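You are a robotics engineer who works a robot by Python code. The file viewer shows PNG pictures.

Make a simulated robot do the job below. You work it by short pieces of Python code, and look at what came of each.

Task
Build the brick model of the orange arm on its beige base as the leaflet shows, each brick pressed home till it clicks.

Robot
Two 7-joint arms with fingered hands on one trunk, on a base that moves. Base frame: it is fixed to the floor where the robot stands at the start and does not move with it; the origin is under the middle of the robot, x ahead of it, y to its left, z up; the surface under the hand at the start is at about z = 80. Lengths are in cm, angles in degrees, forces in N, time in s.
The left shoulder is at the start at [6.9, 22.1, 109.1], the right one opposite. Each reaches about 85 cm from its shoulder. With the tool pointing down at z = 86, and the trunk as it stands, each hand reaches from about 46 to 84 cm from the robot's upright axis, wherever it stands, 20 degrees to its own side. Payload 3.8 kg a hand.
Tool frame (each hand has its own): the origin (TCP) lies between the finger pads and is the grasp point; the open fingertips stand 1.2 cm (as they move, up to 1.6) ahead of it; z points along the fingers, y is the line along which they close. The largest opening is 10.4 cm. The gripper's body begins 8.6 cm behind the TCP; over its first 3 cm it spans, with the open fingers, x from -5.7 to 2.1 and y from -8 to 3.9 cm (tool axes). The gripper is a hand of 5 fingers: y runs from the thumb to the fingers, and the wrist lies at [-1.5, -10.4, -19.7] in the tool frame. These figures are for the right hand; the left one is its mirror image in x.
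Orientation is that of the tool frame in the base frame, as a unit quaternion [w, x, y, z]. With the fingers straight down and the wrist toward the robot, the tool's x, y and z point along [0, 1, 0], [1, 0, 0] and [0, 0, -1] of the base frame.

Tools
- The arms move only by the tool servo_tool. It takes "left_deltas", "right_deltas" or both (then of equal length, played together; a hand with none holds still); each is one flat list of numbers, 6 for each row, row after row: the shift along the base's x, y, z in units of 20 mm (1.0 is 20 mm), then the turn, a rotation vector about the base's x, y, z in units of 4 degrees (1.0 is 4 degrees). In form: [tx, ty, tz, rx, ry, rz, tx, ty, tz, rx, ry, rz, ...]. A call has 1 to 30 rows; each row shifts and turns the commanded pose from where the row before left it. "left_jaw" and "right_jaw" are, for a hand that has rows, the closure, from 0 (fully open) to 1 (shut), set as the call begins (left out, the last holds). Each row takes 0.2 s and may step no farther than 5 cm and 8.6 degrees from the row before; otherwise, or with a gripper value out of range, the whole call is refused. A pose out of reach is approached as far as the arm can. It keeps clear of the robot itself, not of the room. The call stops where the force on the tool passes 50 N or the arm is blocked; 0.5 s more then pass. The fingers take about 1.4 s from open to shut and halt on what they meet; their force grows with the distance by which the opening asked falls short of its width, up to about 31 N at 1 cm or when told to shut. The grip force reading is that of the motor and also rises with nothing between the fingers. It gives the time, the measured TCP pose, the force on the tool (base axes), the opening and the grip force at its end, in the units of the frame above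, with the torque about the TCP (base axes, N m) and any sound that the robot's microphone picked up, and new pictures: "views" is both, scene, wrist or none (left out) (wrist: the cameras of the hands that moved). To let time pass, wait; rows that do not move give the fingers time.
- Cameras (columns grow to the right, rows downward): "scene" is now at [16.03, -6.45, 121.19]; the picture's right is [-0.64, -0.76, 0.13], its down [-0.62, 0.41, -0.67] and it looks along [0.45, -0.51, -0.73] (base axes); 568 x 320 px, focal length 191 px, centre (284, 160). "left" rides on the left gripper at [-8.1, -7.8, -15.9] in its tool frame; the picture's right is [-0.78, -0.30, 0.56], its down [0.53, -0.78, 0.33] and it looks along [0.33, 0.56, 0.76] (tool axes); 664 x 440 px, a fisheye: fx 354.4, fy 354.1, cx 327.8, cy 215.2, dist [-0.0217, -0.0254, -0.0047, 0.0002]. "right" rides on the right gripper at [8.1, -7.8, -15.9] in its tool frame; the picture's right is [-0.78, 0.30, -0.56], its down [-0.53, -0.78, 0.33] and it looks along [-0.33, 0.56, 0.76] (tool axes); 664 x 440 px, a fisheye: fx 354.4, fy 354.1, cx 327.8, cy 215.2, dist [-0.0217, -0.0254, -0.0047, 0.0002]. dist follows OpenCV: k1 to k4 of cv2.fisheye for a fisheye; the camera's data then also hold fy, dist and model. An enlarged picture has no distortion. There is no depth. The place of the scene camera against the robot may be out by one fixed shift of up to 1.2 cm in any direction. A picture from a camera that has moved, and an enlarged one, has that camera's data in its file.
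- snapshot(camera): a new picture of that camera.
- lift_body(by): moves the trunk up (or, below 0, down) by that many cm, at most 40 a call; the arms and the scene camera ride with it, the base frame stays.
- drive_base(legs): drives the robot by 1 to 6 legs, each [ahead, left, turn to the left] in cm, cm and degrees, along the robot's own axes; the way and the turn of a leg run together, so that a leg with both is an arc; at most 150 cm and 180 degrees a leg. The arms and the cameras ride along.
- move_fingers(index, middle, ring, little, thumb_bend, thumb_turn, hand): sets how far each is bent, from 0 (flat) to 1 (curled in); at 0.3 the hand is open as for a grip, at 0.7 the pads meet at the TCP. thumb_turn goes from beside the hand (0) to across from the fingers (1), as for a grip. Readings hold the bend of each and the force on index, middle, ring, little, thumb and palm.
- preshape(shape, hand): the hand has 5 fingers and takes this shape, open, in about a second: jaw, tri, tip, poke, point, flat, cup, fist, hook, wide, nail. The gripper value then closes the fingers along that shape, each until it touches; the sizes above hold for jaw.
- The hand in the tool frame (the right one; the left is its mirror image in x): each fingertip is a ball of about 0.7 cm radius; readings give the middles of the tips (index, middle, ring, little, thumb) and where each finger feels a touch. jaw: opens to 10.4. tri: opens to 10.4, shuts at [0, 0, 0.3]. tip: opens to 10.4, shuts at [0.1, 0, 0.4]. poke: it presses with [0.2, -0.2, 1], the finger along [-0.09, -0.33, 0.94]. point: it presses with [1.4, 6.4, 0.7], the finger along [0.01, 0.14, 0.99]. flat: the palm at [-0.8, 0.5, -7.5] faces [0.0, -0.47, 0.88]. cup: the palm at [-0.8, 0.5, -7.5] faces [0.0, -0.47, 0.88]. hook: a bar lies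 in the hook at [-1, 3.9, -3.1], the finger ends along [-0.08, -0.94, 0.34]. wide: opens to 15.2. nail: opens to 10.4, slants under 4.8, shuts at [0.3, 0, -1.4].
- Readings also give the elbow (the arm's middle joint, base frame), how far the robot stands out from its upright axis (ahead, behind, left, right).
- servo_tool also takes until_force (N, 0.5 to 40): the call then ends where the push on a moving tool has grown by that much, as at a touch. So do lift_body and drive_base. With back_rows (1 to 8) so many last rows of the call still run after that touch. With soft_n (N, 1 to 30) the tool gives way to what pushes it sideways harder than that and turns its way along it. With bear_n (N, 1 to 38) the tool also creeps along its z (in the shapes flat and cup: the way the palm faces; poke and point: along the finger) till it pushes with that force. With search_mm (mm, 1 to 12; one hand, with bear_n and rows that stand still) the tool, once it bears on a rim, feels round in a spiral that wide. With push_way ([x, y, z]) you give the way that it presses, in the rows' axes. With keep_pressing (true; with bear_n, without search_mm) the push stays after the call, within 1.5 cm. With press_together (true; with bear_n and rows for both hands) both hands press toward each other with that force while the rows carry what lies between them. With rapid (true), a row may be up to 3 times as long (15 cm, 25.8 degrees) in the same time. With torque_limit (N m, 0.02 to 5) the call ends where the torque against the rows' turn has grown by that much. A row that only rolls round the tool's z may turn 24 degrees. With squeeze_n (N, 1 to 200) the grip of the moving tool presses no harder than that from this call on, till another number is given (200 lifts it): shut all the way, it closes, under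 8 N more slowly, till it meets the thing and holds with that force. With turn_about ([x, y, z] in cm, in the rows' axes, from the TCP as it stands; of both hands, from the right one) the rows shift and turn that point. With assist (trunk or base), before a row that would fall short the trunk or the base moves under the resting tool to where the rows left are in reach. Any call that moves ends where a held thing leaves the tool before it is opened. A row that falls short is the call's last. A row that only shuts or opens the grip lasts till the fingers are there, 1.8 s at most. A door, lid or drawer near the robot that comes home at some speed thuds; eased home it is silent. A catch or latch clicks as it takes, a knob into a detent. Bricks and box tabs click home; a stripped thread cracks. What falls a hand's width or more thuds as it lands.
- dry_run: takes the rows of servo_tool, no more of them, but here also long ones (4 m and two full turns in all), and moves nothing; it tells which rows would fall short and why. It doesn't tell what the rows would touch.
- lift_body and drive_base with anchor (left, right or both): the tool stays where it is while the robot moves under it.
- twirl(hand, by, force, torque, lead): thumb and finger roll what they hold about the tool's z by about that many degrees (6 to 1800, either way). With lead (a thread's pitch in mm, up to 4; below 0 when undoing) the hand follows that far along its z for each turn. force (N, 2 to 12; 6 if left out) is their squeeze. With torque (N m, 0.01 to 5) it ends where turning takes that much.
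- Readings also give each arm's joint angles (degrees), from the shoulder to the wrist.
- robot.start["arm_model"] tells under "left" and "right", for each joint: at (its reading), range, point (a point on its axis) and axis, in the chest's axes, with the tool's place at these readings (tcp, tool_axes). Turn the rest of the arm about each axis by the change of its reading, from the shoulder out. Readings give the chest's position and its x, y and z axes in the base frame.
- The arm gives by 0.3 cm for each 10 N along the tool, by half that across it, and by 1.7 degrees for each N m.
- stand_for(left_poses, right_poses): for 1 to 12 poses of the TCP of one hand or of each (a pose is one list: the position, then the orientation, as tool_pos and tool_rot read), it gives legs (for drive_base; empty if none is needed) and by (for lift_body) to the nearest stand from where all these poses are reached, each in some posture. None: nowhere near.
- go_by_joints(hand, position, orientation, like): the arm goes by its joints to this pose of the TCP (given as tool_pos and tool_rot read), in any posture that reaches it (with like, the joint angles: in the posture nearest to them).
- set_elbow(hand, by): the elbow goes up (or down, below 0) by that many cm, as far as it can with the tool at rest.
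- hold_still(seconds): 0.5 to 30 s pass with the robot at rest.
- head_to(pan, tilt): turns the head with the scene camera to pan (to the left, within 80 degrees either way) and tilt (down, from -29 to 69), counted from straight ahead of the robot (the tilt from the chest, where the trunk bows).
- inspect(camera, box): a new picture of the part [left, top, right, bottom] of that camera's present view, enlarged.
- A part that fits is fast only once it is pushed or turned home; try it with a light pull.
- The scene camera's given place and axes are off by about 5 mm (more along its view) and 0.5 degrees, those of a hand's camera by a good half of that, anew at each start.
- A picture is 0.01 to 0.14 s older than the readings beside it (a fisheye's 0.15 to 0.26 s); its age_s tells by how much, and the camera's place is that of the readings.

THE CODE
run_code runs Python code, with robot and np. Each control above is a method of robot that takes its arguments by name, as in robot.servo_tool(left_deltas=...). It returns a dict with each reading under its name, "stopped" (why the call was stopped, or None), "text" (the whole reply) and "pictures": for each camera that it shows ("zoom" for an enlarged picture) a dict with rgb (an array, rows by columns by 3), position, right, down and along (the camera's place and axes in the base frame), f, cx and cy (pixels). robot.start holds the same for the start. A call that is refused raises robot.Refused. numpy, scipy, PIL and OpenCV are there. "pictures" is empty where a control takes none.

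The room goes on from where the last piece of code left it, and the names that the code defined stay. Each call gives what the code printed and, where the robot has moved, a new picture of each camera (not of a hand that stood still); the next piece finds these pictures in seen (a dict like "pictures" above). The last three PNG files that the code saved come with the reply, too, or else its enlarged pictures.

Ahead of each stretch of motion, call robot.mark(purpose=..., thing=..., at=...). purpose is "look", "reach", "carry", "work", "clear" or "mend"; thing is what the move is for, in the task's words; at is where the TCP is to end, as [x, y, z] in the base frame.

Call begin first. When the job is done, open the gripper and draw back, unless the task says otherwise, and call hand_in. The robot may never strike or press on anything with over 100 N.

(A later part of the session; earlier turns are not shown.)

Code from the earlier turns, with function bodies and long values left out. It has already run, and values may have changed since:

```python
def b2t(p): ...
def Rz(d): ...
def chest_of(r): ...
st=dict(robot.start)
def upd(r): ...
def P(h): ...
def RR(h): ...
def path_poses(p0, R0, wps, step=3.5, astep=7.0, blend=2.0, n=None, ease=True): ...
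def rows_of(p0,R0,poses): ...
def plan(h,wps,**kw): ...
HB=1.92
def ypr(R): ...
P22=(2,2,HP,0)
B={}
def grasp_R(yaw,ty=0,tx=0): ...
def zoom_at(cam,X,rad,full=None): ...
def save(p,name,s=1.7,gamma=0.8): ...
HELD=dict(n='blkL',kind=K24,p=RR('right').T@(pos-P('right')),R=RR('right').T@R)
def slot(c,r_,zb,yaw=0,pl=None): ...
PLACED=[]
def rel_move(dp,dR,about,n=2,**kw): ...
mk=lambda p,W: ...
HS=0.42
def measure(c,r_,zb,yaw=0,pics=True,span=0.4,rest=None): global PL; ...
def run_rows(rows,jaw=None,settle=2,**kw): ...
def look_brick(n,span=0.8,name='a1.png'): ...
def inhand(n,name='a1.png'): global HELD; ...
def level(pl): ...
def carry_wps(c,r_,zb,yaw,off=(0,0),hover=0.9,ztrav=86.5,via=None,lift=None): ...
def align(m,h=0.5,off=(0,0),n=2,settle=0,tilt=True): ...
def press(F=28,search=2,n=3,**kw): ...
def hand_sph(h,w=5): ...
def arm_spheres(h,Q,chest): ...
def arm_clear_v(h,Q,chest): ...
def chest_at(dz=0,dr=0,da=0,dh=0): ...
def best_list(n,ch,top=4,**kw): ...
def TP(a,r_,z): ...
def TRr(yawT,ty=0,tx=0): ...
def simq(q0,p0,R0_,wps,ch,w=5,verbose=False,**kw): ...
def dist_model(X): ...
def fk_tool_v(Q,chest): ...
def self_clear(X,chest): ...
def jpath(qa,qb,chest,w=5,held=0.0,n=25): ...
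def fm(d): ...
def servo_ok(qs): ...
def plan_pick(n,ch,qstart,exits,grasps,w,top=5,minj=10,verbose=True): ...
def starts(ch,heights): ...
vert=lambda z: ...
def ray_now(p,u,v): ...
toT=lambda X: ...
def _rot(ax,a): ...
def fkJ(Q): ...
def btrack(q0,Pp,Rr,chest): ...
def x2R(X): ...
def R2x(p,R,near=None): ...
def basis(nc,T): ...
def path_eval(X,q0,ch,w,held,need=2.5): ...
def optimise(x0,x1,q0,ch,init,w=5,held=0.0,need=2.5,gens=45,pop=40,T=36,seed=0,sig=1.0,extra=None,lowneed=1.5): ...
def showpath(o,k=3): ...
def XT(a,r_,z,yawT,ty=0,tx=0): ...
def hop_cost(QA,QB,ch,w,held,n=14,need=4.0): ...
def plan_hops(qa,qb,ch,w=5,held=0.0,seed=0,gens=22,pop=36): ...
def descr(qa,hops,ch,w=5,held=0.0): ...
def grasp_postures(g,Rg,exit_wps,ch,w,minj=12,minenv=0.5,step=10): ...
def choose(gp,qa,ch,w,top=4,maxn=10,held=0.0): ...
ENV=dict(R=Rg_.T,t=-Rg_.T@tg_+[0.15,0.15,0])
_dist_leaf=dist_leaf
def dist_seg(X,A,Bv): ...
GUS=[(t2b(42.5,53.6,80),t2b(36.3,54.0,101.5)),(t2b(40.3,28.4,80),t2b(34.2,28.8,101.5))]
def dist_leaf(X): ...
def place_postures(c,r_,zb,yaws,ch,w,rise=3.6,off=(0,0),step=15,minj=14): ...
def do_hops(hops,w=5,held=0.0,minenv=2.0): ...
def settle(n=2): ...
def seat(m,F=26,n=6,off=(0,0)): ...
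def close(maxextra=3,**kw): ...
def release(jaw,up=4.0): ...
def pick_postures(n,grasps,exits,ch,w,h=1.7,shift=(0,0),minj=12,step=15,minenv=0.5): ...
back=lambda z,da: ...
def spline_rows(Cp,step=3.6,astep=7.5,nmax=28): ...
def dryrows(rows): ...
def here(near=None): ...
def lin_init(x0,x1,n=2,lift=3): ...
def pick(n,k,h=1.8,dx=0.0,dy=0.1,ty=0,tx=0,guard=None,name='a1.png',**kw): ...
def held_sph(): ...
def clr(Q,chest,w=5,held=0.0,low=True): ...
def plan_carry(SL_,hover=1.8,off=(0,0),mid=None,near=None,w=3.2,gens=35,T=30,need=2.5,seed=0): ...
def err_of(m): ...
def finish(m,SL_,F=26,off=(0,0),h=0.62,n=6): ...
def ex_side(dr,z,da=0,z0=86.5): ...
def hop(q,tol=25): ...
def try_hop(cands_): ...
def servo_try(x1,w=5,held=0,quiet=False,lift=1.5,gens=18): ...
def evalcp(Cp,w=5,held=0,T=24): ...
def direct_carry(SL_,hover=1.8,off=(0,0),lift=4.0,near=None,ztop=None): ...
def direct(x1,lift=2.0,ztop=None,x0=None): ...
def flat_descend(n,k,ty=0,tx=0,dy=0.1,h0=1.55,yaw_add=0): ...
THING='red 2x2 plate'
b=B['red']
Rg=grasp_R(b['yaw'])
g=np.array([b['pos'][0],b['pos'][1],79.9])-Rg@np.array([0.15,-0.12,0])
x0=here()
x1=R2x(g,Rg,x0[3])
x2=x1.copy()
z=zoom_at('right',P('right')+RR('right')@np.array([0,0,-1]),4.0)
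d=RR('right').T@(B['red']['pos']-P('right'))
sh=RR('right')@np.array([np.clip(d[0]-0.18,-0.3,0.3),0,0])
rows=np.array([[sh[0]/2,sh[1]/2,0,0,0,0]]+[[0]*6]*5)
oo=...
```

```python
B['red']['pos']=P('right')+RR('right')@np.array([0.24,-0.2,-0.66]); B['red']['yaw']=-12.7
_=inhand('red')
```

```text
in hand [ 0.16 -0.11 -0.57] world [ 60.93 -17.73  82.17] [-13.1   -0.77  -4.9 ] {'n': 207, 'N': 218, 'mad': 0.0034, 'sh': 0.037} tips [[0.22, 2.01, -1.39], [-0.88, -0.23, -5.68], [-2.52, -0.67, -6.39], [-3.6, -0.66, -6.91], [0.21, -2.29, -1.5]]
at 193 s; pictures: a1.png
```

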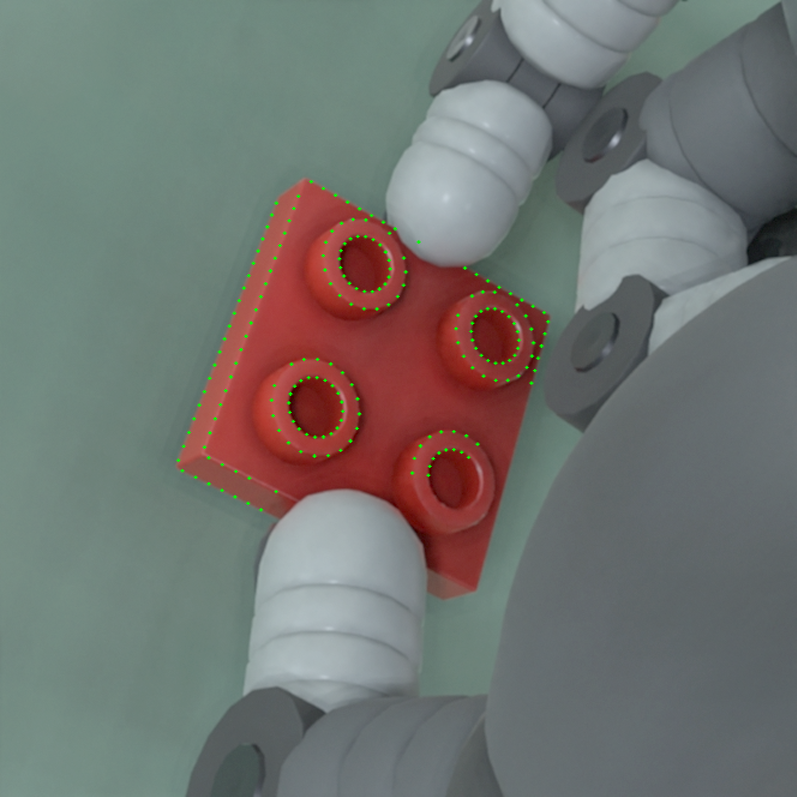

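```python
SLOT=(1.5,2.5,3*HB,90)
Cp=direct_carry(SLOT,hover=1.4,lift=2.5)
oo=evalcp(Cp,w=3.2,held=1.0); showpath(oo,4)
rows=spline_rows(Cp,step=3.0); dryrows(rows)
_=run_rows(rows)
m=measure(*SLOT)
```

```text
env 5.5 self 16.7 mj 14 q6 67 err 0.03 [  64.   48. -103.  116. -150.   95.  -38.]
    [34.6  9.2 81.6] [ 5. -0.  0.] [  62.   64. -102.   93. -148.   67.  -58.] env 5.5 low -2.0
    [32.3  8.9 85.4] [6. 0. 0.] [  65.   67. -101.  102. -147.   73.  -58.] env 5.6 low 1.8
    [27.3  8.3 88.2] [7. 2. 0.] [  66.   67. -100.  111. -147.   81.  -55.] env 6.4 low 4.6
    [22.   7.7 89.4] [8. 3. 1.] [  67.   63. -100.  116. -147.   87.  -50.] env 8.1 low 5.7
    [16.9  7.1 89.5] [9. 4. 1.] [  66.   57. -100.  119. -148.   93.  -44.] env 10.3 low 1.8
    [12.9  6.6 88.9] [10.  5.  1.] [  65.   51. -101.  119. -148.   96.  -40.] env 9.8 low 0.9
    [11.7  6.4 87.3] [10.  5.  1.] [  64.   48. -103.  116. -150.   95.  -38.] env 9.6 low -0.1
12 rows: every row is in reach
pos [40.45, -7.47, 87.28] ypr [-10.11   1.06   4.63] F [-0.1, 0.0, -0.5] T [0.03, 0.0, 0.01] w 2.65 ff [4.5, 0.0, 0.1, 0.0, 4.5, 0.1] q [63.0, 48.7, -100.9, 116.6, -149.7, 95.6, -39.2] t 196.2
   stopped: None {'right_mean force': [-0.01, -0.03, -0.29], 'right_touch': [[0.02, 1.57, -0.91], None, None, None, [-0.03, -1.77, -0.95]]}
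held {'n': 201, 'N': 218, 'mad': 0.0035, 'sh': 0.033} in hand [ 0.19 -0.2  -0.44] shift [ 0.03 -0.09  0.14] [-0.    0.4  -2.81] | plate [ 39.19 -13.7   79.85] [-98.01   0.02  -0.11] {'n': 801, 'N': 1344, 'mad': 0.009, 'sh': 0.017} 0.2
ERROR plate axes [-0.11  0.18  1.48] ypr [-0.72 -3.06 -0.31]
at 196 s; pictures: scene, right, a1.png
```

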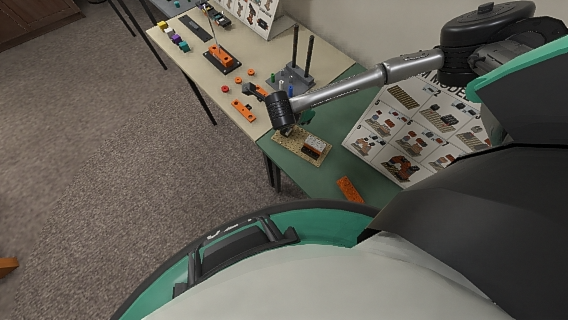

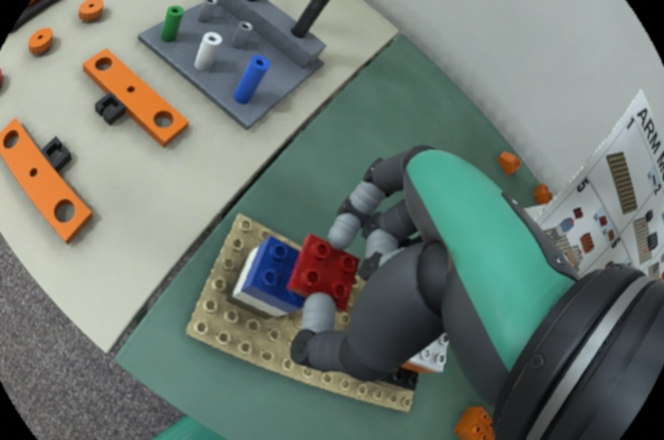

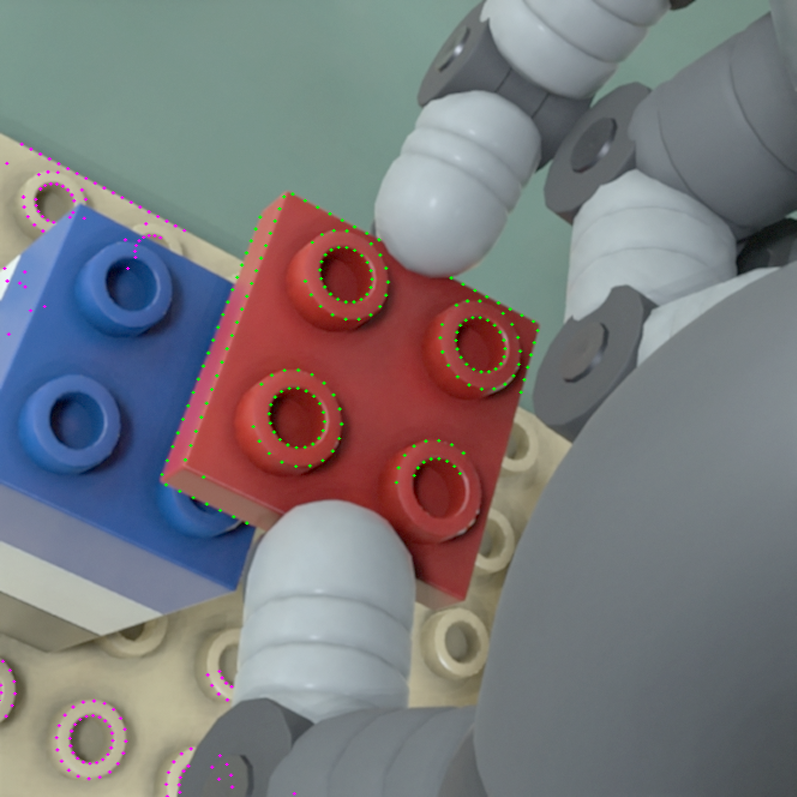

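```python
PL0=(np.array([39.41,-13.51,79.95]),Rz(-98.66))
for dx in (-1.6,-1.2,-2.0):
    PL=(PL0[0]+PL0[1]@np.array([dx,0,0]),PL0[1])
    m=measure(*SLOT,span=0.6)
```

```text
held {'n': 200, 'N': 218, 'mad': 0.0047, 'sh': 0.032} in hand [ 0.19 -0.2  -0.43] shift [-0.01  0.    0.  ] [ 0.02  0.   -0.02] | plate [ 39.43 -12.12  79.85] [-97.9   -0.06   0.02] {'n': 1086, 'N': 1344, 'mad': 0.0065, 'sh': 0.016} 0.31
ERROR plate axes [1.5  0.19 1.49] ypr [-0.81 -2.99 -0.44]
held {'n': 199, 'N': 218, 'mad': 0.0046, 'sh': 0.033} in hand [ 0.19 -0.2  -0.44] shift [ 0. -0. -0.] [ 0.02 -0.01  0.01] | plate [ 39.43 -12.12  79.84] [-97.91  -0.12   0.1 ] {'n': 1132, 'N': 1386, 'mad': 0.0065, 'sh': 0.017} 0.29
ERROR plate axes [1.51 0.2  1.5 ] ypr [-0.78 -2.94 -0.52]
held {'n': 199, 'N': 218, 'mad': 0.0047, 'sh': 0.033} in hand [ 0.19 -0.2  -0.43] shift [-0.  0.  0.] [-0.02 -0.   -0.01] | plate [ 39.43 -12.12  79.84] [-97.9   -0.02  -0.02] {'n': 1018, 'N': 1265, 'mad': 0.0065, 'sh': 0.018} 0.29
ERROR plate axes [1.5  0.19 1.49] ypr [-0.8  -3.04 -0.39]
at 196 s; pictures: a1.png
```

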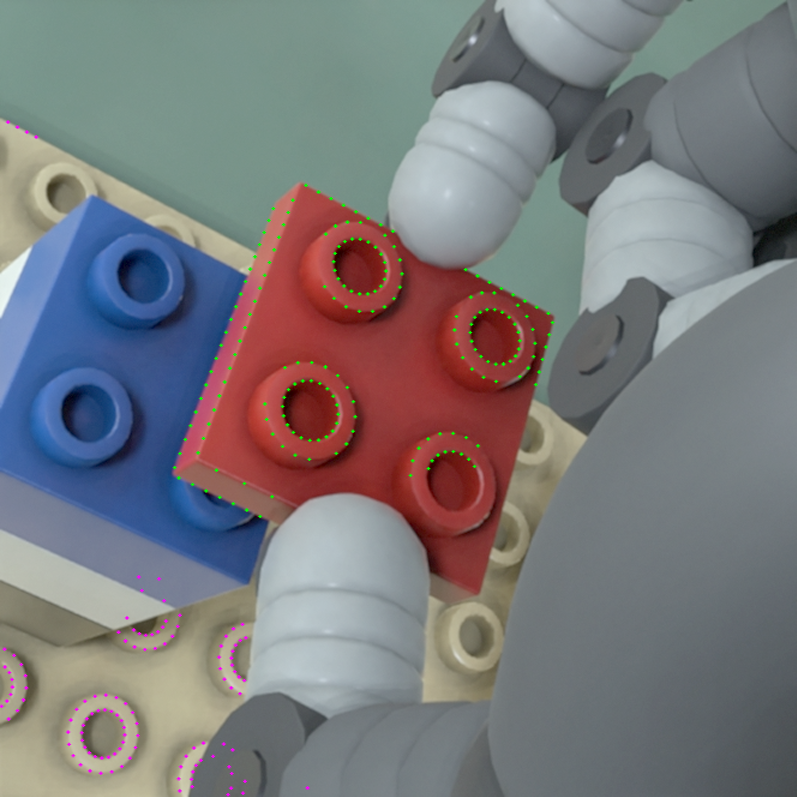

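```python
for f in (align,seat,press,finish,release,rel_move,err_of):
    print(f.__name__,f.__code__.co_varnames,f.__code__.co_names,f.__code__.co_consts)
print(m.keys())
```

```text
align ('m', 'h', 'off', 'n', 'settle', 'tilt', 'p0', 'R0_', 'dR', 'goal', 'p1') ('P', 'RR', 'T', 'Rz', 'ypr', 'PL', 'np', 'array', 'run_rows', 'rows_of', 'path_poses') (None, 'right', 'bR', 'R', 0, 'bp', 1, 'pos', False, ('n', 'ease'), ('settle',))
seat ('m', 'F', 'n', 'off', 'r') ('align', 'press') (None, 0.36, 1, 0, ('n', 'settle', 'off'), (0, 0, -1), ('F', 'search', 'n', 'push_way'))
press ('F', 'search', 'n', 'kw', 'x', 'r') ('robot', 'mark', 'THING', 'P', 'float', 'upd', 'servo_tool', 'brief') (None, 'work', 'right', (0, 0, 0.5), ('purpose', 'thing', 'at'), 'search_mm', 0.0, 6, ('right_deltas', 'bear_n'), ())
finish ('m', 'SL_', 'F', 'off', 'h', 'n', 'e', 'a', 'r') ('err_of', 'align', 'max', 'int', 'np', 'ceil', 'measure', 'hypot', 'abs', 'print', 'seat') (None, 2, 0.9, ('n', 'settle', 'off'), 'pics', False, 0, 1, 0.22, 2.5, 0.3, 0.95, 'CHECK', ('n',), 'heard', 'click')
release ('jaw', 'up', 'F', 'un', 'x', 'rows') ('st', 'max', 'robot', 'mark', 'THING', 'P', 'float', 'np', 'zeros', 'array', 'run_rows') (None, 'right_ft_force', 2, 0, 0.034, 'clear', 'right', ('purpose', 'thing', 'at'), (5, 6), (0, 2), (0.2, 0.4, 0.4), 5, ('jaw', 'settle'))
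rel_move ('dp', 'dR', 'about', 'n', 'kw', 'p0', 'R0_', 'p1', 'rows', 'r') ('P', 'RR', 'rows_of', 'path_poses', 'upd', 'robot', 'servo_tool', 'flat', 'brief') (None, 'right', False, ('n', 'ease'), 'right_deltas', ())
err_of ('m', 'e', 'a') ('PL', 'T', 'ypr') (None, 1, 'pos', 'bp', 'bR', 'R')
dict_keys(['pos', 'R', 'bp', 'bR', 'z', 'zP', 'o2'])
at 196 s; pictures: none, as the robot has not moved
```

```python
_=align(m,h=0.68,n=3,settle=2,tilt=False)
m=measure(*SLOT)
```

```text
pos [40.46, -5.83, 86.31] ypr [-9.55  0.65  4.91] F [0.5, 0.4, 0.1] T [0.03, -0.01, 0.01] w 2.65 ff [4.4, 0.1, 0.0, 0.1, 4.4, 0.0] q [62.6, 45.5, -101.0, 112.9, -150.2, 94.8, -39.5] t 197.3
   stopped: None {'right_mean force': [-0.46, -0.07, -0.3], 'right_touch': [[0.09, 1.5, -1.05], None, None, None, [0.06, -1.75, -0.88]]}
held {'n': 199, 'N': 218, 'mad': 0.0046, 'sh': 0.033} in hand [ 0.2  -0.2  -0.56] shift [ 0.02  0.   -0.12] [-0.06  0.03  0.07] | plate [ 39.54 -12.    79.86] [-97.97   0.03   0.13] {'n': 1022, 'N': 1294, 'mad': 0.0065, 'sh': 0.017} 0.3
ERROR plate axes [-0.   -0.11  0.62] ypr [-0.26 -2.75 -0.15]
at 197 s; pictures: scene, right, a1.png
```

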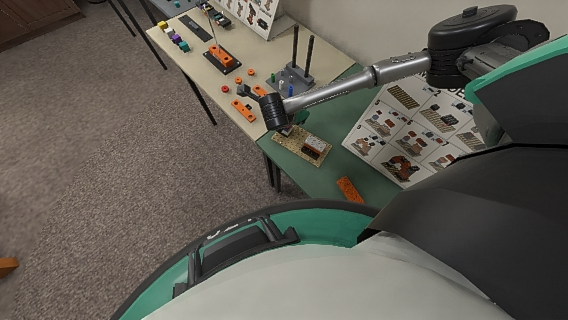

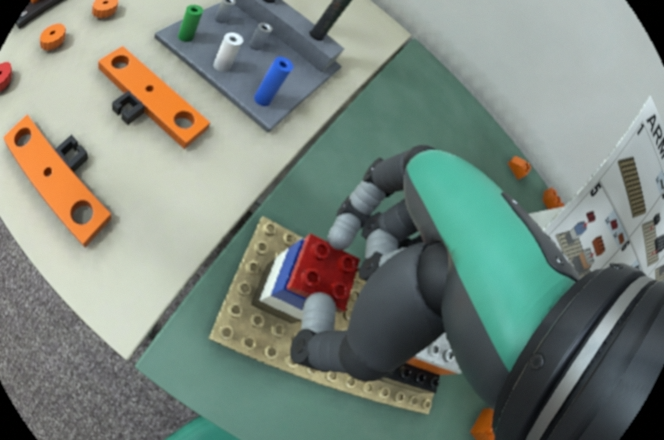

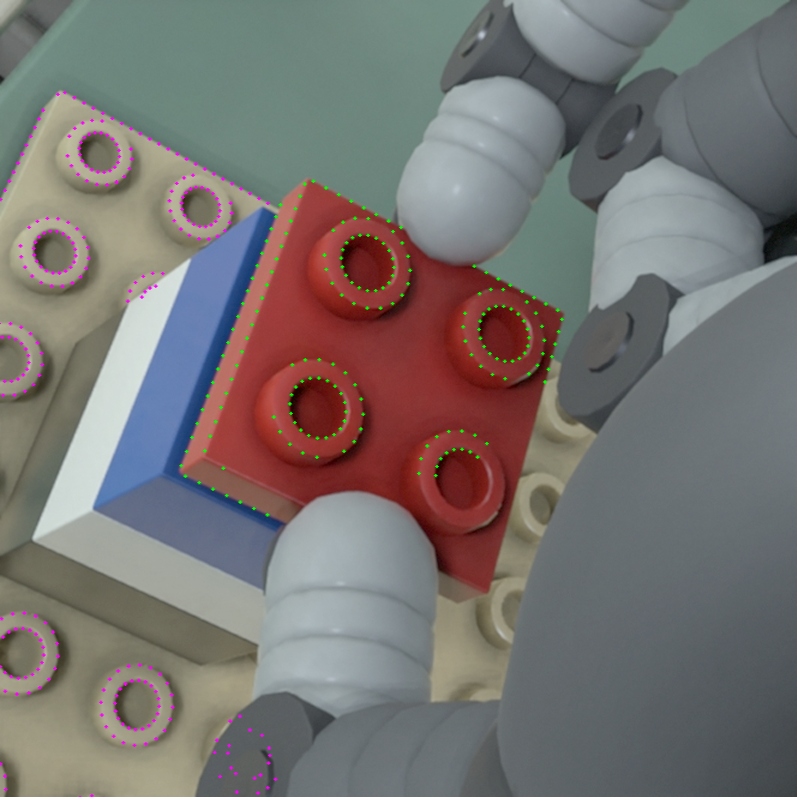

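```python
_=align(m,h=0.33,n=1,settle=0,tilt=False)
st.pop('heard',None)
r=press(F=4,search=0,n=4,push_way=(0,0,-1))
m=measure(*SLOT)
```

```text
pos [40.61, -5.78, 86.11] ypr [-9.06  0.8   4.9 ] F [0.1, 0.3, 1.7] T [0.03, 0.02, -0.01] w 2.65 ff [4.4, 0.1, 0.0, 0.0, 4.7, 0.1] q [62.6, 45.8, -101.2, 112.7, -150.5, 94.1, -40.0] t 197.9
   stopped: None {'right_touch': [[0.14, 1.47, -1.04], None, None, None, [0.01, -1.65, -0.94]]}
pos [40.59, -5.86, 86.13] ypr [-9.06  0.8   4.9 ] F [-0.9, -0.5, 2.8] T [0.01, 0.01, -0.01] w 2.64 ff [5.5, 0.0, 0.0, 0.0, 6.4, 0.0] q [62.6, 45.7, -101.2, 112.5, -150.6, 94.0, -39.9] t 198.9
   stopped: None {'right_mean force': [-0.41, -0.5, 2.72], 'right_touch': [[0.12, 1.54, -1.02], None, None, None, [0.07, -1.72, -0.91]]}
held {'n': 206, 'N': 218, 'mad': 0.0046, 'sh': 0.032} in hand [ 0.19 -0.18 -0.57] shift [-0.01  0.02 -0.02] [-0.15 -0.63  2.95] | plate [ 39.57 -12.09  79.97] [-98.04  -0.23   0.08] {'n': 1024, 'N': 1288, 'mad': 0.0065, 'sh': 0.018} 0.27
ERROR plate axes [-0.03 -0.02  0.38] ypr [0.19 0.45 0.39]
at 199 s; pictures: scene, a1.png
```

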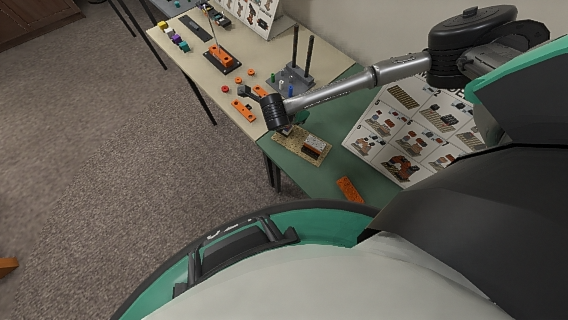

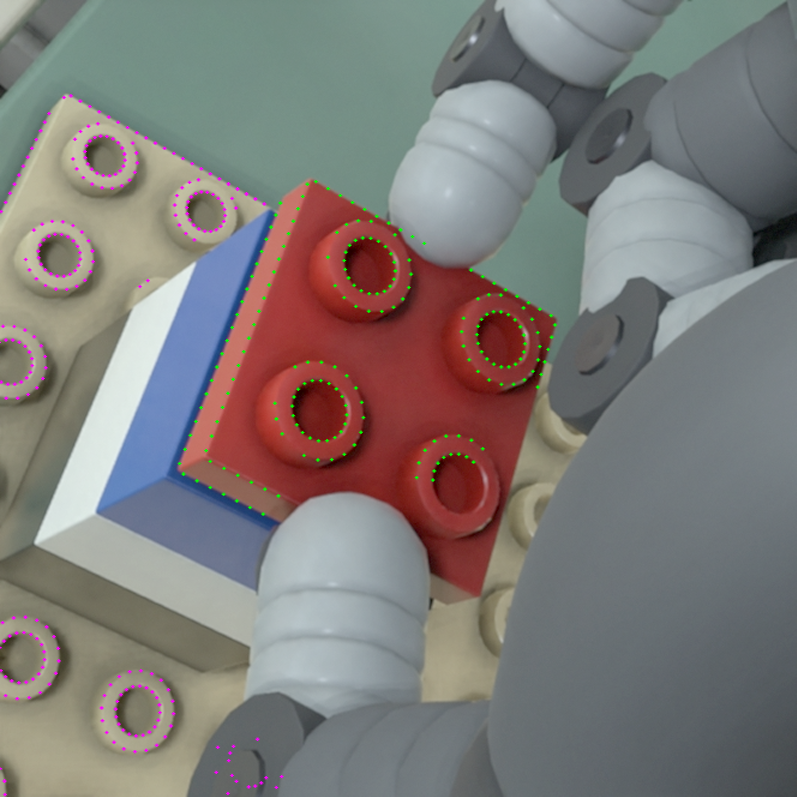

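```python
r=press(F=22,search=0,n=7,push_way=(0,0,-1),squeeze_n=18,right_jaw=1.0)
print(r.get('heard'))
m=measure(*SLOT)
```

```text
pos [40.54, -5.73, 85.62] ypr [-9.22  0.77  5.47] F [-2.1, -1.9, 21.3] T [0.05, 0.15, -0.08] w 2.77 ff [22.7, 0.0, 0.0, 0.1, 29.3, 0.0] q [61.9, 45.1, -101.4, 111.2, -151.3, 93.0, -39.4] t 200.5
   stopped: None {'right_mean force': [-1.89, -1.27, 14.5], 'right_touch': [[0.29, 1.58, -1.54], None, None, None, [-0.2, -1.47, -0.96]]}
None
held {'n': 193, 'N': 210, 'mad': 0.005, 'sh': 0.039} in hand [ 0.13 -0.07 -0.84] shift [-0.06  0.11 -0.27] [ 0.47 -4.74 -0.22] | plate [ 39.59 -12.05  79.88] [-98.15  -0.03   0.09] {'n': 1009, 'N': 1288, 'mad': 0.0066, 'sh': 0.018} 0.27
ERROR plate axes [-0.04 -0.    0.2 ] ypr [0.58 0.6  5.16]
at 201 s; pictures: scene, right, a1.png
```

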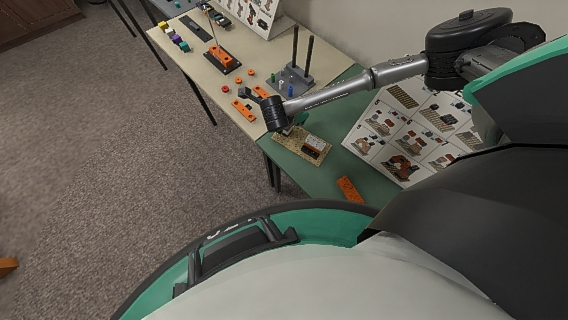

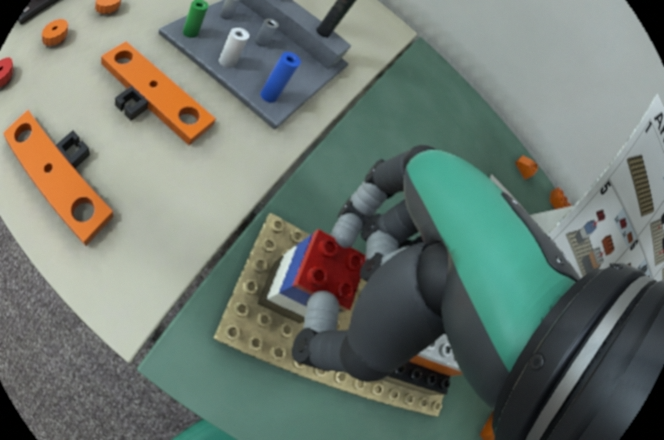

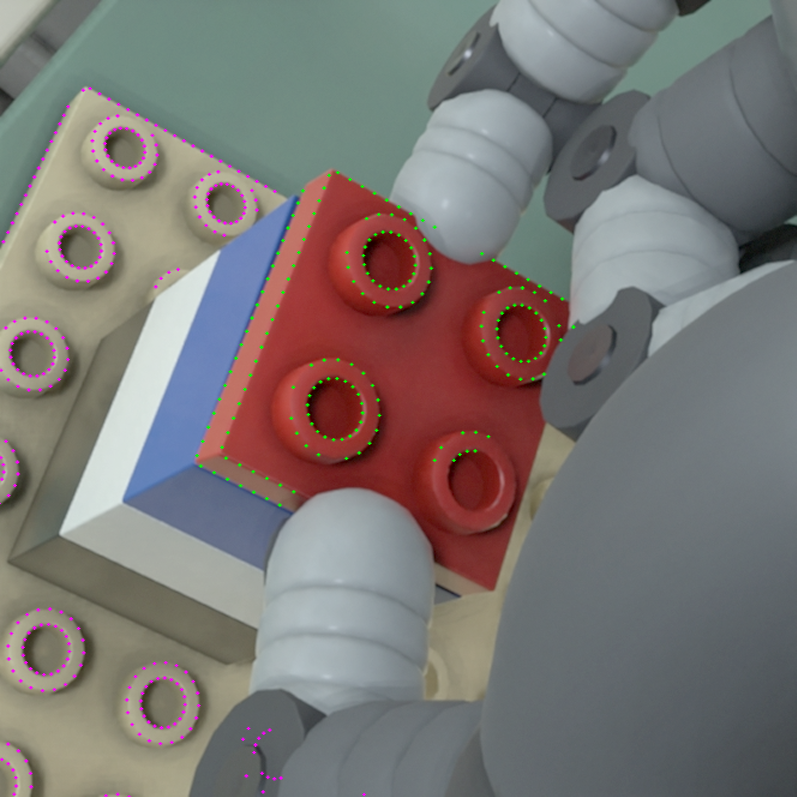

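```python
robot.mark(purpose='mend',thing=THING,at=[float(v) for v in slot(1.5,2.5,3*HB+2.0,0)[0]])
r=run_rows(np.array([[0,0,0.22,0,0,0],[0,0,0,0,0,0]]),settle=0,squeeze_n=4,jaw=1.0)
r=run_rows(np.array([[0,0,0.03,0,0,0],[0,0,0,0,0,0]]),settle=1,jaw=0.55,squeeze_n=31)
print(st['right_fingertips'])
```

```text
pos [40.62, -5.61, 85.55] ypr [-9.06  0.73  5.15] F [-1.6, 0.1, 11.8] T [0.03, 0.02, 0.02] w 2.82 ff [8.8, 0.0, 0.0, 0.0, 11.2, 0.1] q [62.0, 45.3, -101.4, 111.5, -151.1, 93.0, -39.7] t 201.4
   stopped: None {'right_touch': [[0.34, 1.5, -1.46], None, None, None, [0.02, -1.63, -1.2]]}
pos [40.55, -5.88, 85.06] ypr [-9.06  0.82  5.22] F [0.3, 0.2, 0.2] T [-0.02, -0.04, 0.0] w 4.65 ff [0.0, 0.5, 0.1, 0.1, 0.0, 0.1] q [61.6, 45.2, -101.7, 111.2, -151.6, 92.6, -39.3] t 204.5
   stopped: None {'right_mean force': [-0.68, -0.4, 1.34], 'right_touch': [None, [-0.35, 1.18, -2.5], None, None, None]}
[[0.01, 2.99, -1.45], [-0.82, -0.27, -4.52], [-2.54, -0.84, -5.49], [-3.51, -0.82, -6.26], [0.09, -3.02, -1.45]]
at 205 s; pictures: scene, right
```

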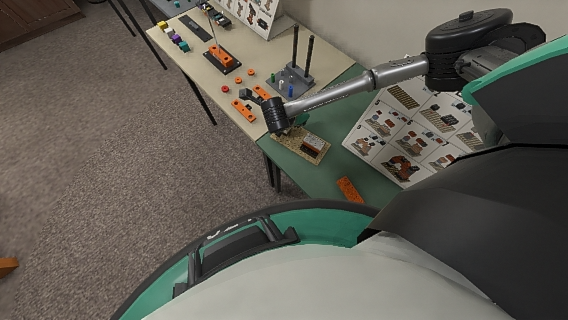

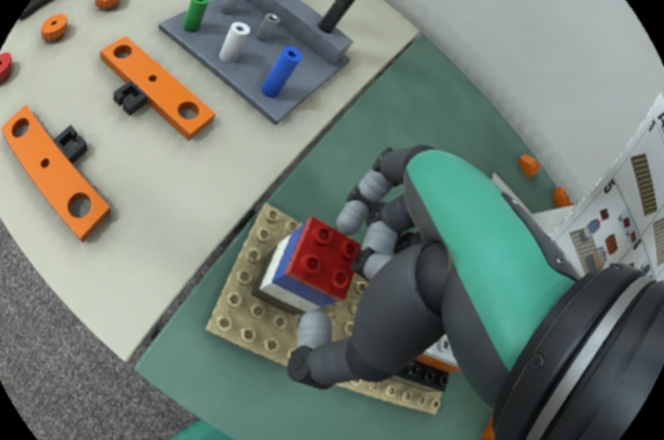

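```python
r=run_rows(np.array([[0,0,0.6,0,0,0],[0,0,0.9,0,0,0],[0,0,0.7,0,0,0]]),settle=0)
r=upd(robot.preshape(shape='tri',hand='right'))
def check_placed(kind,c,r_,zb,yaw=0,span=0.8,name='a1.png'):
    "fit an already placed (not held) brick and the base plate"
    global HELD
    bp,bR=slot(c,r_,zb,yaw)
    HELD={'n':'x','kind':kind,'p':RR('right').T@(bp-P('right')),'R':RR('right').T@bR}
    return measure(c,r_,zb,yaw,span=span)
m=check_placed(P22,*SLOT)
print(P('right'))
```

```text
pos [40.67, -5.75, 89.46] ypr [-9.05  0.91  5.3 ] F [0.1, 0.6, 0.5] T [-0.01, 0.02, -0.01] w 4.67 ff [0.1, 0.1, 0.0, 0.1, 0.1, 0.0] q [65.1, 48.0, -99.2, 117.3, -148.0, 97.0, -41.1] t 205.6
   stopped: None {}
held {'n': 280, 'N': 286, 'mad': 0.0046, 'sh': 0.032} in hand [0.35 0.05 2.96] shift [ 0.64  0.18 -0.19] [-0.03 -4.39  0.1 ] | plate [ 39.84 -11.49  79.95] [-98.43  -0.05   0.01] {'n': 995, 'N': 1188, 'mad': 0.0064, 'sh': 0.019} 0.3
ERROR plate axes [-0.02 -0.    0.17] ypr [0.26 0.13 4.47]
[40.67 -5.74 89.44]
at 207 s; pictures: scene, right, a1.png
```

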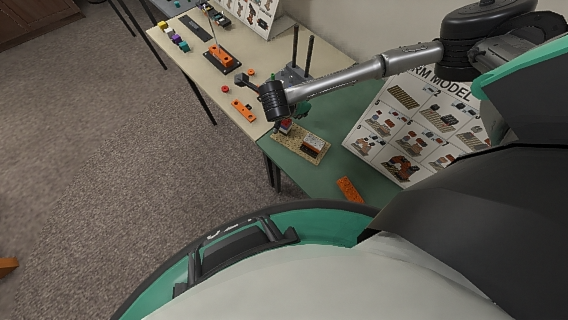

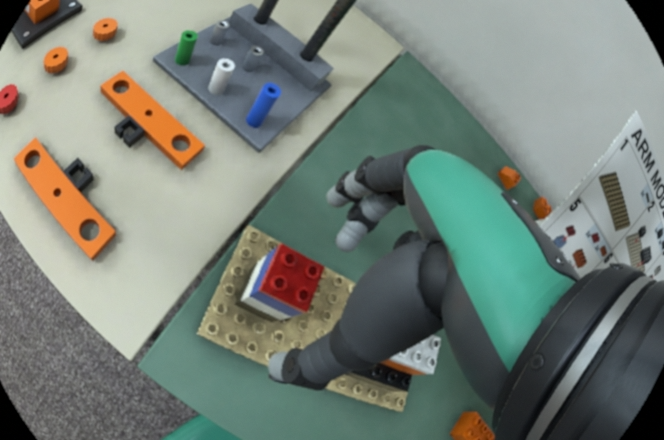

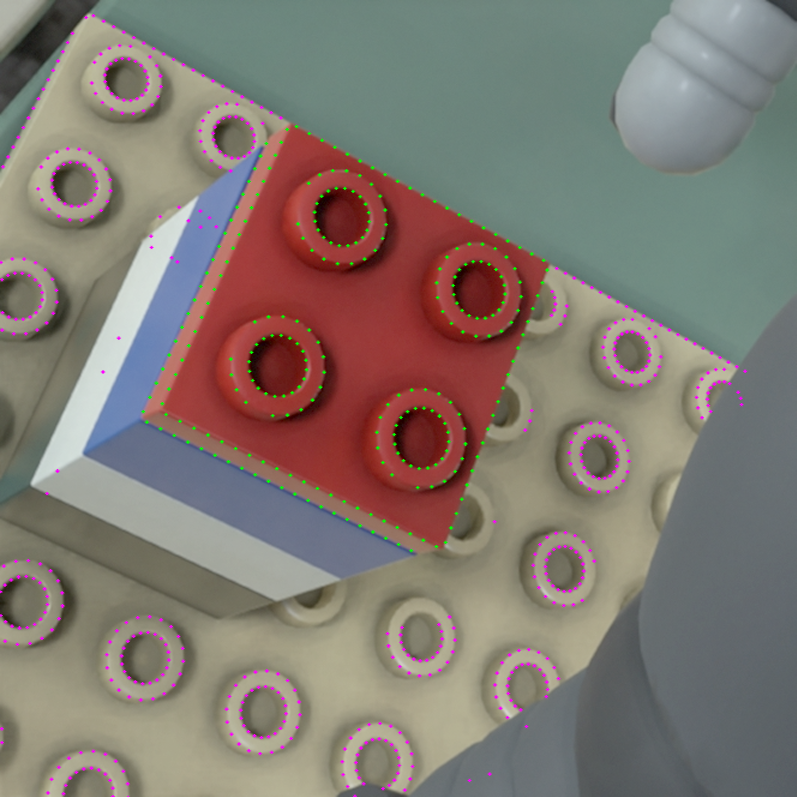

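```python
def top_press_pose(SL_,h,kind,yaw=None,dy=0.0):
    bp,bR=slot(*SL_,pl=level(PL))
    yw=here()[3] if yaw is None else yaw
    y0=ypr(PL[1])[0]; yw=y0+90*round((yw-y0)/90)
    Rg=grasp_R(yw)
    return bp+np.array([0,0,kind[2]+HS+h])+Rg@np.array([0.1,dy,0]),Rg
g,Rg=top_press_pose(SLOT,2.1,P22,dy=0.1)
robot.mark(purpose='work',thing=THING,at=[float(g[0]),float(g[1]),float(g[2]-1.0)])
rows=np.array(rows_of(P('right'),RR('right'),path_poses(P('right'),RR('right'),[(g,Rg)],n=6,ease=False))).reshape(-1,6)
r=run_rows(rows,jaw=1.0,settle=1,squeeze_n=12)
print(st['right_fingertips'],g)
z=zoom_at('right',P('right')+RR('right')@np.array([0,0,1.5]),3.5); save(z,'a2.png',s=1.2)
```

```text
pos [40.75, -5.17, 89.54] ypr [-8.35  0.22 -0.26] F [0.0, -0.6, 0.9] T [-0.01, -0.01, -0.04] w 4.44 ff [0.0, 0.0, 0.0, 0.1, 0.0, 0.0] q [66.4, 44.3, -98.7, 113.0, -143.8, 99.9, -45.8] t 208.5
   stopped: None {}
[[0.92, 2.65, 0.39], [-0.82, 3.12, 0.28], [-2.54, -0.84, -5.49], [-3.51, -0.82, -6.26], [-0.03, -2.88, 0.31]] [40.89 -5.08 89.51]
at 210 s; pictures: scene, right, a2.png
```

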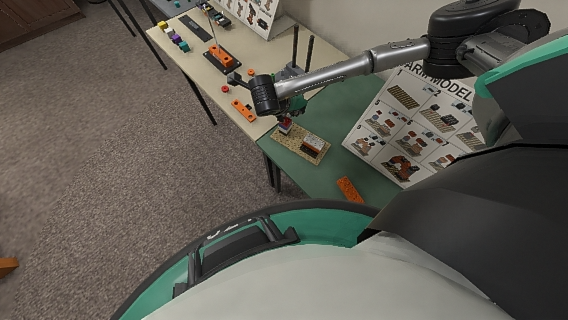

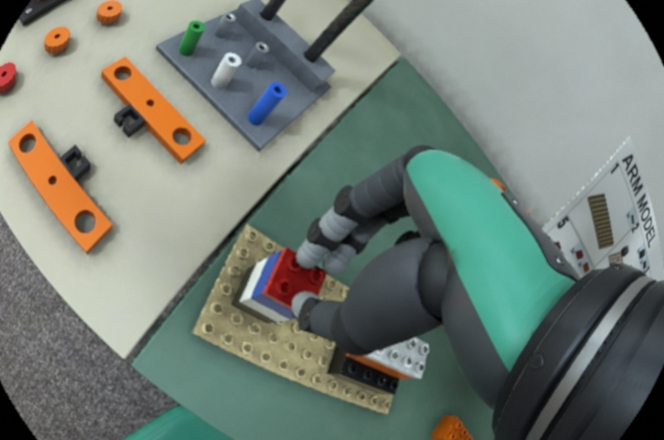

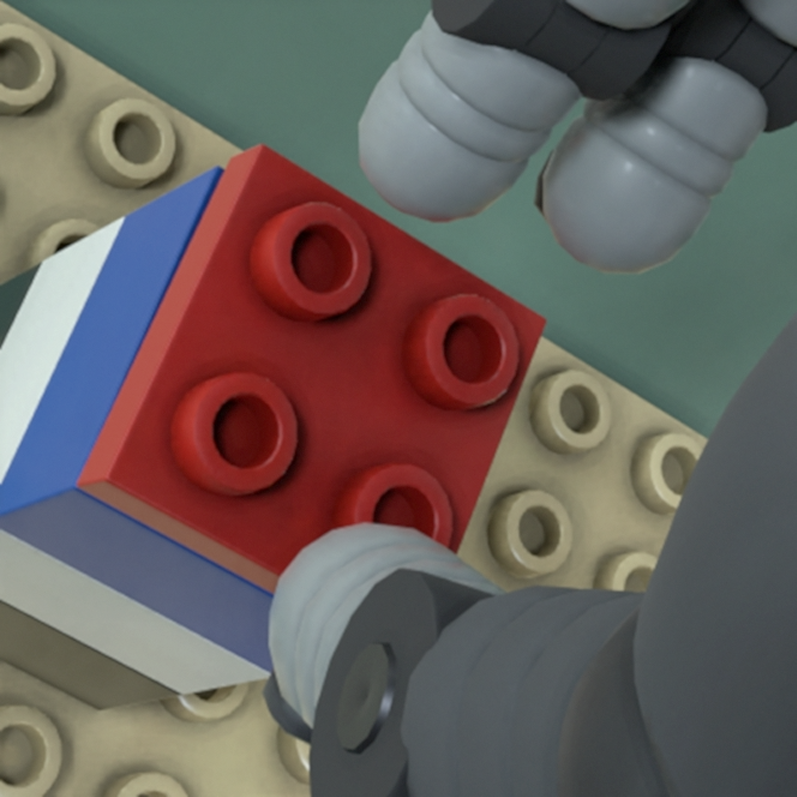

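```python
r=run_rows(np.zeros((2,6)),settle=0,jaw=1.0,squeeze_n=20)
print(st['right_fingertips'])
if st['right_gripper_width']<0.6:
    r=run_rows(np.array([[0,0,-0.25,0,0,0]]),settle=0)
    st.pop('heard',None)
    r=press(F=20,search=0,n=7,push_way=(0,0,-1))
    print(r.get('heard'),st['right_fingertips'])
z=zoom_at('right',P('right')+RR('right')@np.array([0,0,1.5]),3.5); save(z,'a2.png',s=1.2)
```

```text
pos [40.76, -5.17, 89.51] ypr [-8.35  0.22 -0.26] F [0.7, 0.2, 0.0] T [-0.02, 0.05, 0.0] w 0.0 ff [0.0, 0.0, 0.0, 0.0, 0.0, 0.0] q [66.4, 44.3, -98.7, 113.0, -143.8, 99.9, -45.8] t 210.8
   stopped: None {'right_mean force': [-0.19, -0.06, 0.05]}
[[0.9, 0.1, 0.33], [-1.15, 0.02, 0.21], [-2.5, -0.63, -5.78], [-3.61, -0.77, -6.44], [-0.08, -0.24, 0.12]]
pos [40.9, -5.2, 89.0] ypr [-8.35  0.22 -0.26] F [0.1, 0.0, 0.5] T [0.01, 0.01, -0.02] w 0.0 ff [0.0, 0.1, 0.1, 0.0, 0.0, 0.1] q [66.0, 44.0, -99.0, 112.2, -144.2, 99.3, -45.6] t 211.5
   stopped: None {}
pos [40.97, -4.99, 88.08] ypr [-8.27  0.12  0.56] F [2.4, 1.1, 18.7] T [0.12, 0.03, -0.05] w 0.0 ff [0.0, 0.1, 0.0, 0.0, 0.0, 0.1] q [65.1, 43.4, -99.5, 110.8, -145.6, 97.9, -44.9] t 213.5
   stopped: None {'right_mean force': [0.61, -0.99, 12.42], 'heard': 'click'}
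click [[0.79, -0.3, 0.18], [-0.92, -0.78, -0.24], [-2.5, -0.43, -6.47], [-3.64, -0.58, -7.0], [0.07, 0.47, -0.07]]
at 213 s; pictures: scene, right, a2.png
```

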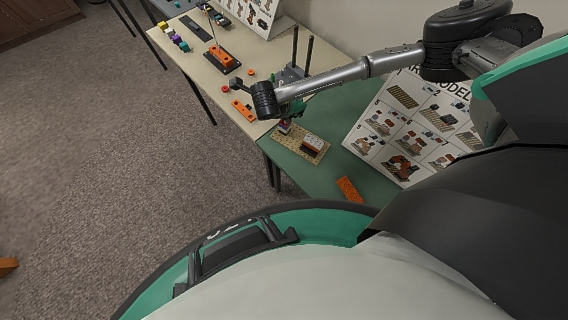

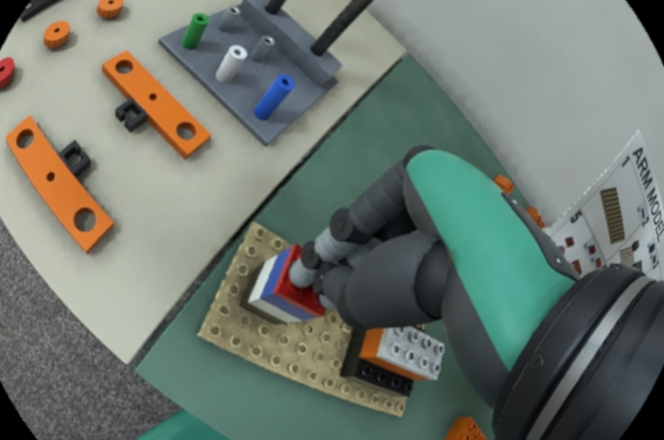

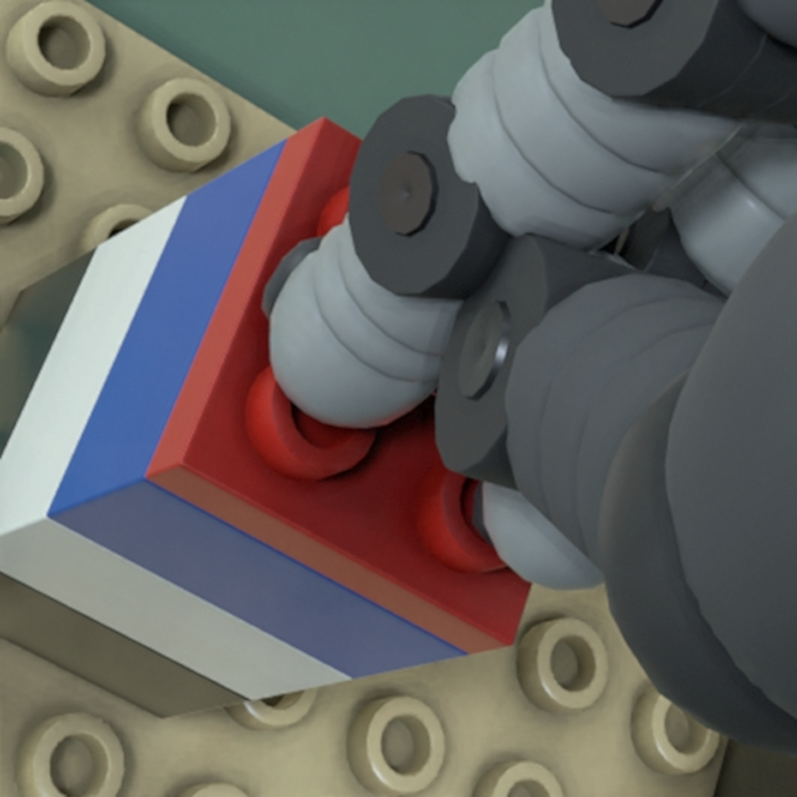

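```python
PLACED.append((P22,1.5,2.5,3*HB,90))
robot.mark(purpose='clear',thing=THING,at=[float(v) for v in P('right')+np.array([0,0,4])])
r=run_rows(np.array([[0,0,0.5,0,0,0],[0,0,0.7,0,0,0]]),settle=0)
r=run_rows(np.array([[0,0,0.7,0,0,0],[0,0,0.5,0,0,0],[0,0,0.2,0,0,0]]),settle=2,jaw=0.24,squeeze_n=200)
PLACED.pop(); m=check_placed(P22,*SLOT); PLACED.append((P22,1.5,2.5,3*HB,90))
print(B['o24b'],b2t(B['o24b']['pos']))
ch=chest_of(st)
for dz in (0,3,6):
    chz=chest_at(dz)
    gp=pick_postures('o24b',[(k,ty,tx) for k in (0,2) for ty in (0,-6,-12) for tx in (0,)],[vert(110)],chz,7.8,step=20,minenv=0.8)
    for d in sorted(gp,key=lambda d:-d['env'])[:8]:
        print(dz,d['tag'],np.round(d['qg']),np.round(d['qpre']),'env %.1f mj %.0f'%(d['env'],d['mj']))
```

```text
pos [40.9, -5.12, 89.59] ypr [-8.35  0.25  0.06] F [0.3, -0.4, 0.3] T [-0.05, -0.01, -0.02] w 0.0 ff [0.1, 0.0, 0.0, 0.0, 0.0, 0.0] q [66.4, 44.3, -98.7, 113.0, -143.9, 99.9, -45.6] t 214.3
   stopped: None {}
pos [40.73, -5.13, 92.39] ypr [-8.35  0.24 -0.1 ] F [1.2, 0.3, -1.5] T [0.0, -0.01, 0.01] w 8.11 ff [0.0, 0.0, 0.0, 0.0, 0.1, 0.0] q [68.6, 45.7, -97.0, 116.2, -141.4, 102.7, -46.5] t 215.7
   stopped: None {'right_mean force': [0.2, 0.13, 0.22]}
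held {'n': 281, 'N': 286, 'mad': 0.0037, 'sh': 0.031} in hand [0.09 0.07 6.03] shift [ 0.1  -0.   -0.01] [ 0.06 -0.11 -0.32] | plate [ 39.83 -11.4   79.98] [-98.37  -0.07  -0.04] {'n': 1282, 'N': 1459, 'mad': 0.0064, 'sh': 0.017} 0.37
ERROR plate axes [-0.01  0.02 -0.02] ypr [-0.   -0.3   0.17]
{'kind': (4, 2, 1.92, 0), 'pos': array([ 67.2 , -51.45,  79.81]), 'yaw': np.float64(62.32359812678861)} [52.07 38.52]
1 postures
0 k0 yawT 82 ty0 tx0 exit0 [  39.   84. -117.   47.   34.   49.   57.] [ 35. 126. -79.  79.  -8.  54.  93.] env 1.2 mj 21
2 postures
3 k0 yawT 82 ty0 tx0 exit0 [  0.  75. -64.  36.  13.  49.  64.] [ -5. 128. -75.  78.  37.  57.  65.] env 1.2 mj 19
3 k0 yawT 82 ty0 tx0 exit0 [  27.   76. -108.   36.   37.   52.   57.] [ 30. 123. -80.  78.  -2.  51.  87.] env 1.2 mj 24
0 postures
at 216 s; pictures: scene, right, a1.png
```

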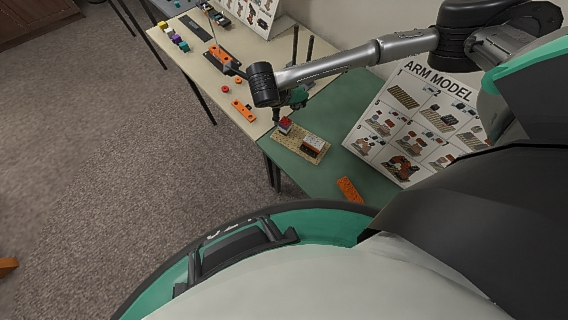

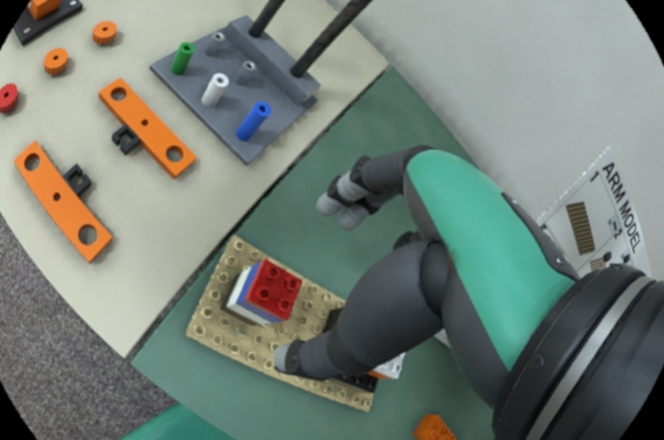

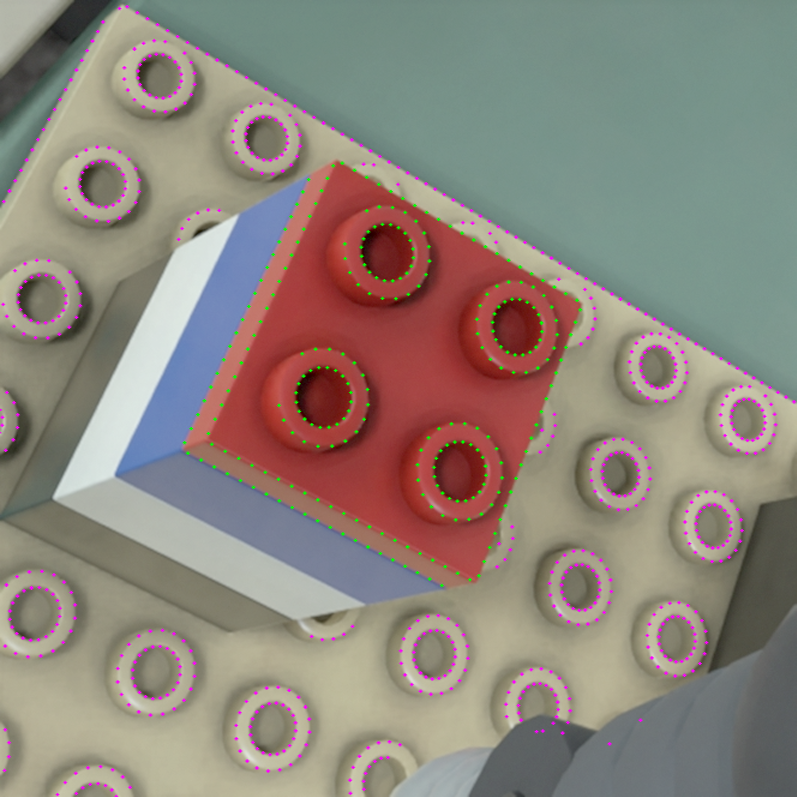

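```python
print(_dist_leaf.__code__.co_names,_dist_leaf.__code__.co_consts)
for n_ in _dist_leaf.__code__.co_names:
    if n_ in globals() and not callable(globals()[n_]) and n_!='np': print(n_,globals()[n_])
print(GUS,ENV)
hs=hand_sph('right',7.8); print(np.round(hs,1) if not isinstance(hs,tuple) else [np.round(a,1) for a in hs])
for n,b in B.items(): print(n,np.round(toT(b['pos']),1),round(b['yaw']+20,1))
```

```text
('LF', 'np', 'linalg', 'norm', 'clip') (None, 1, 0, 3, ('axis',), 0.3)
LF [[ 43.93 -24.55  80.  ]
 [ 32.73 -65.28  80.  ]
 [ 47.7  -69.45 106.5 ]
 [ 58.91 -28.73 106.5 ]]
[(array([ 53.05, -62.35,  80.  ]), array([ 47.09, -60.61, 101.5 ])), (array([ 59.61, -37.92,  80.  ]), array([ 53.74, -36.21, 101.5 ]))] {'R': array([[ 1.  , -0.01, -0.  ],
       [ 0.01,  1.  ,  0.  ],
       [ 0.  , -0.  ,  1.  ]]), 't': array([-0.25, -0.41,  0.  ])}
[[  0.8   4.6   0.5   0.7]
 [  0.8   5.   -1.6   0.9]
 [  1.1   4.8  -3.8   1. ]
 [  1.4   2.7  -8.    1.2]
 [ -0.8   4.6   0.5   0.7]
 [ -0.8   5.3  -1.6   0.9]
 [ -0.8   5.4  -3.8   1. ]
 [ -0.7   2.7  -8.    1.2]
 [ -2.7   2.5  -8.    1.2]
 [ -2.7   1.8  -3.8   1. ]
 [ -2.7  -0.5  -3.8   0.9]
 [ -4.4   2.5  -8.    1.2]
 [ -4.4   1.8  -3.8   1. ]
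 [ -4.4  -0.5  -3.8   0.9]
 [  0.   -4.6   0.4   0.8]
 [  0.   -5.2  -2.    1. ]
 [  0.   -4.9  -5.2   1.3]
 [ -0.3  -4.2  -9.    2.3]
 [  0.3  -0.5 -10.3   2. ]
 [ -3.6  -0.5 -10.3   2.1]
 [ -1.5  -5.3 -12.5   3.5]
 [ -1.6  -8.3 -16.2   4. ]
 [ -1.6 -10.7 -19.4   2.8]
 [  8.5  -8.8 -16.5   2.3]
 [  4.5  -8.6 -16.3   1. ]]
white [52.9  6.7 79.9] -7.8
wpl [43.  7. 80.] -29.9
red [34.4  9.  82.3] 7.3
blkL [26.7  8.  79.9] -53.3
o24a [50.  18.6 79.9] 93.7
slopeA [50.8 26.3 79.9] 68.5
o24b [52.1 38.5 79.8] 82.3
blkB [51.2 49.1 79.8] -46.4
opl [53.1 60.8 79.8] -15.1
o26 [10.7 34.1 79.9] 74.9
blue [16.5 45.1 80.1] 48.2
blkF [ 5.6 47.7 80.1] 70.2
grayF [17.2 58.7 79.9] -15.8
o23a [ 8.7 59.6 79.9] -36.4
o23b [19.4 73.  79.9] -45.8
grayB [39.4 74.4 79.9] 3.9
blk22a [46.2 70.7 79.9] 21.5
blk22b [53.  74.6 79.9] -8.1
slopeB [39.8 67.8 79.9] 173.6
at 216 s; pictures: none, as the robot has not moved
```

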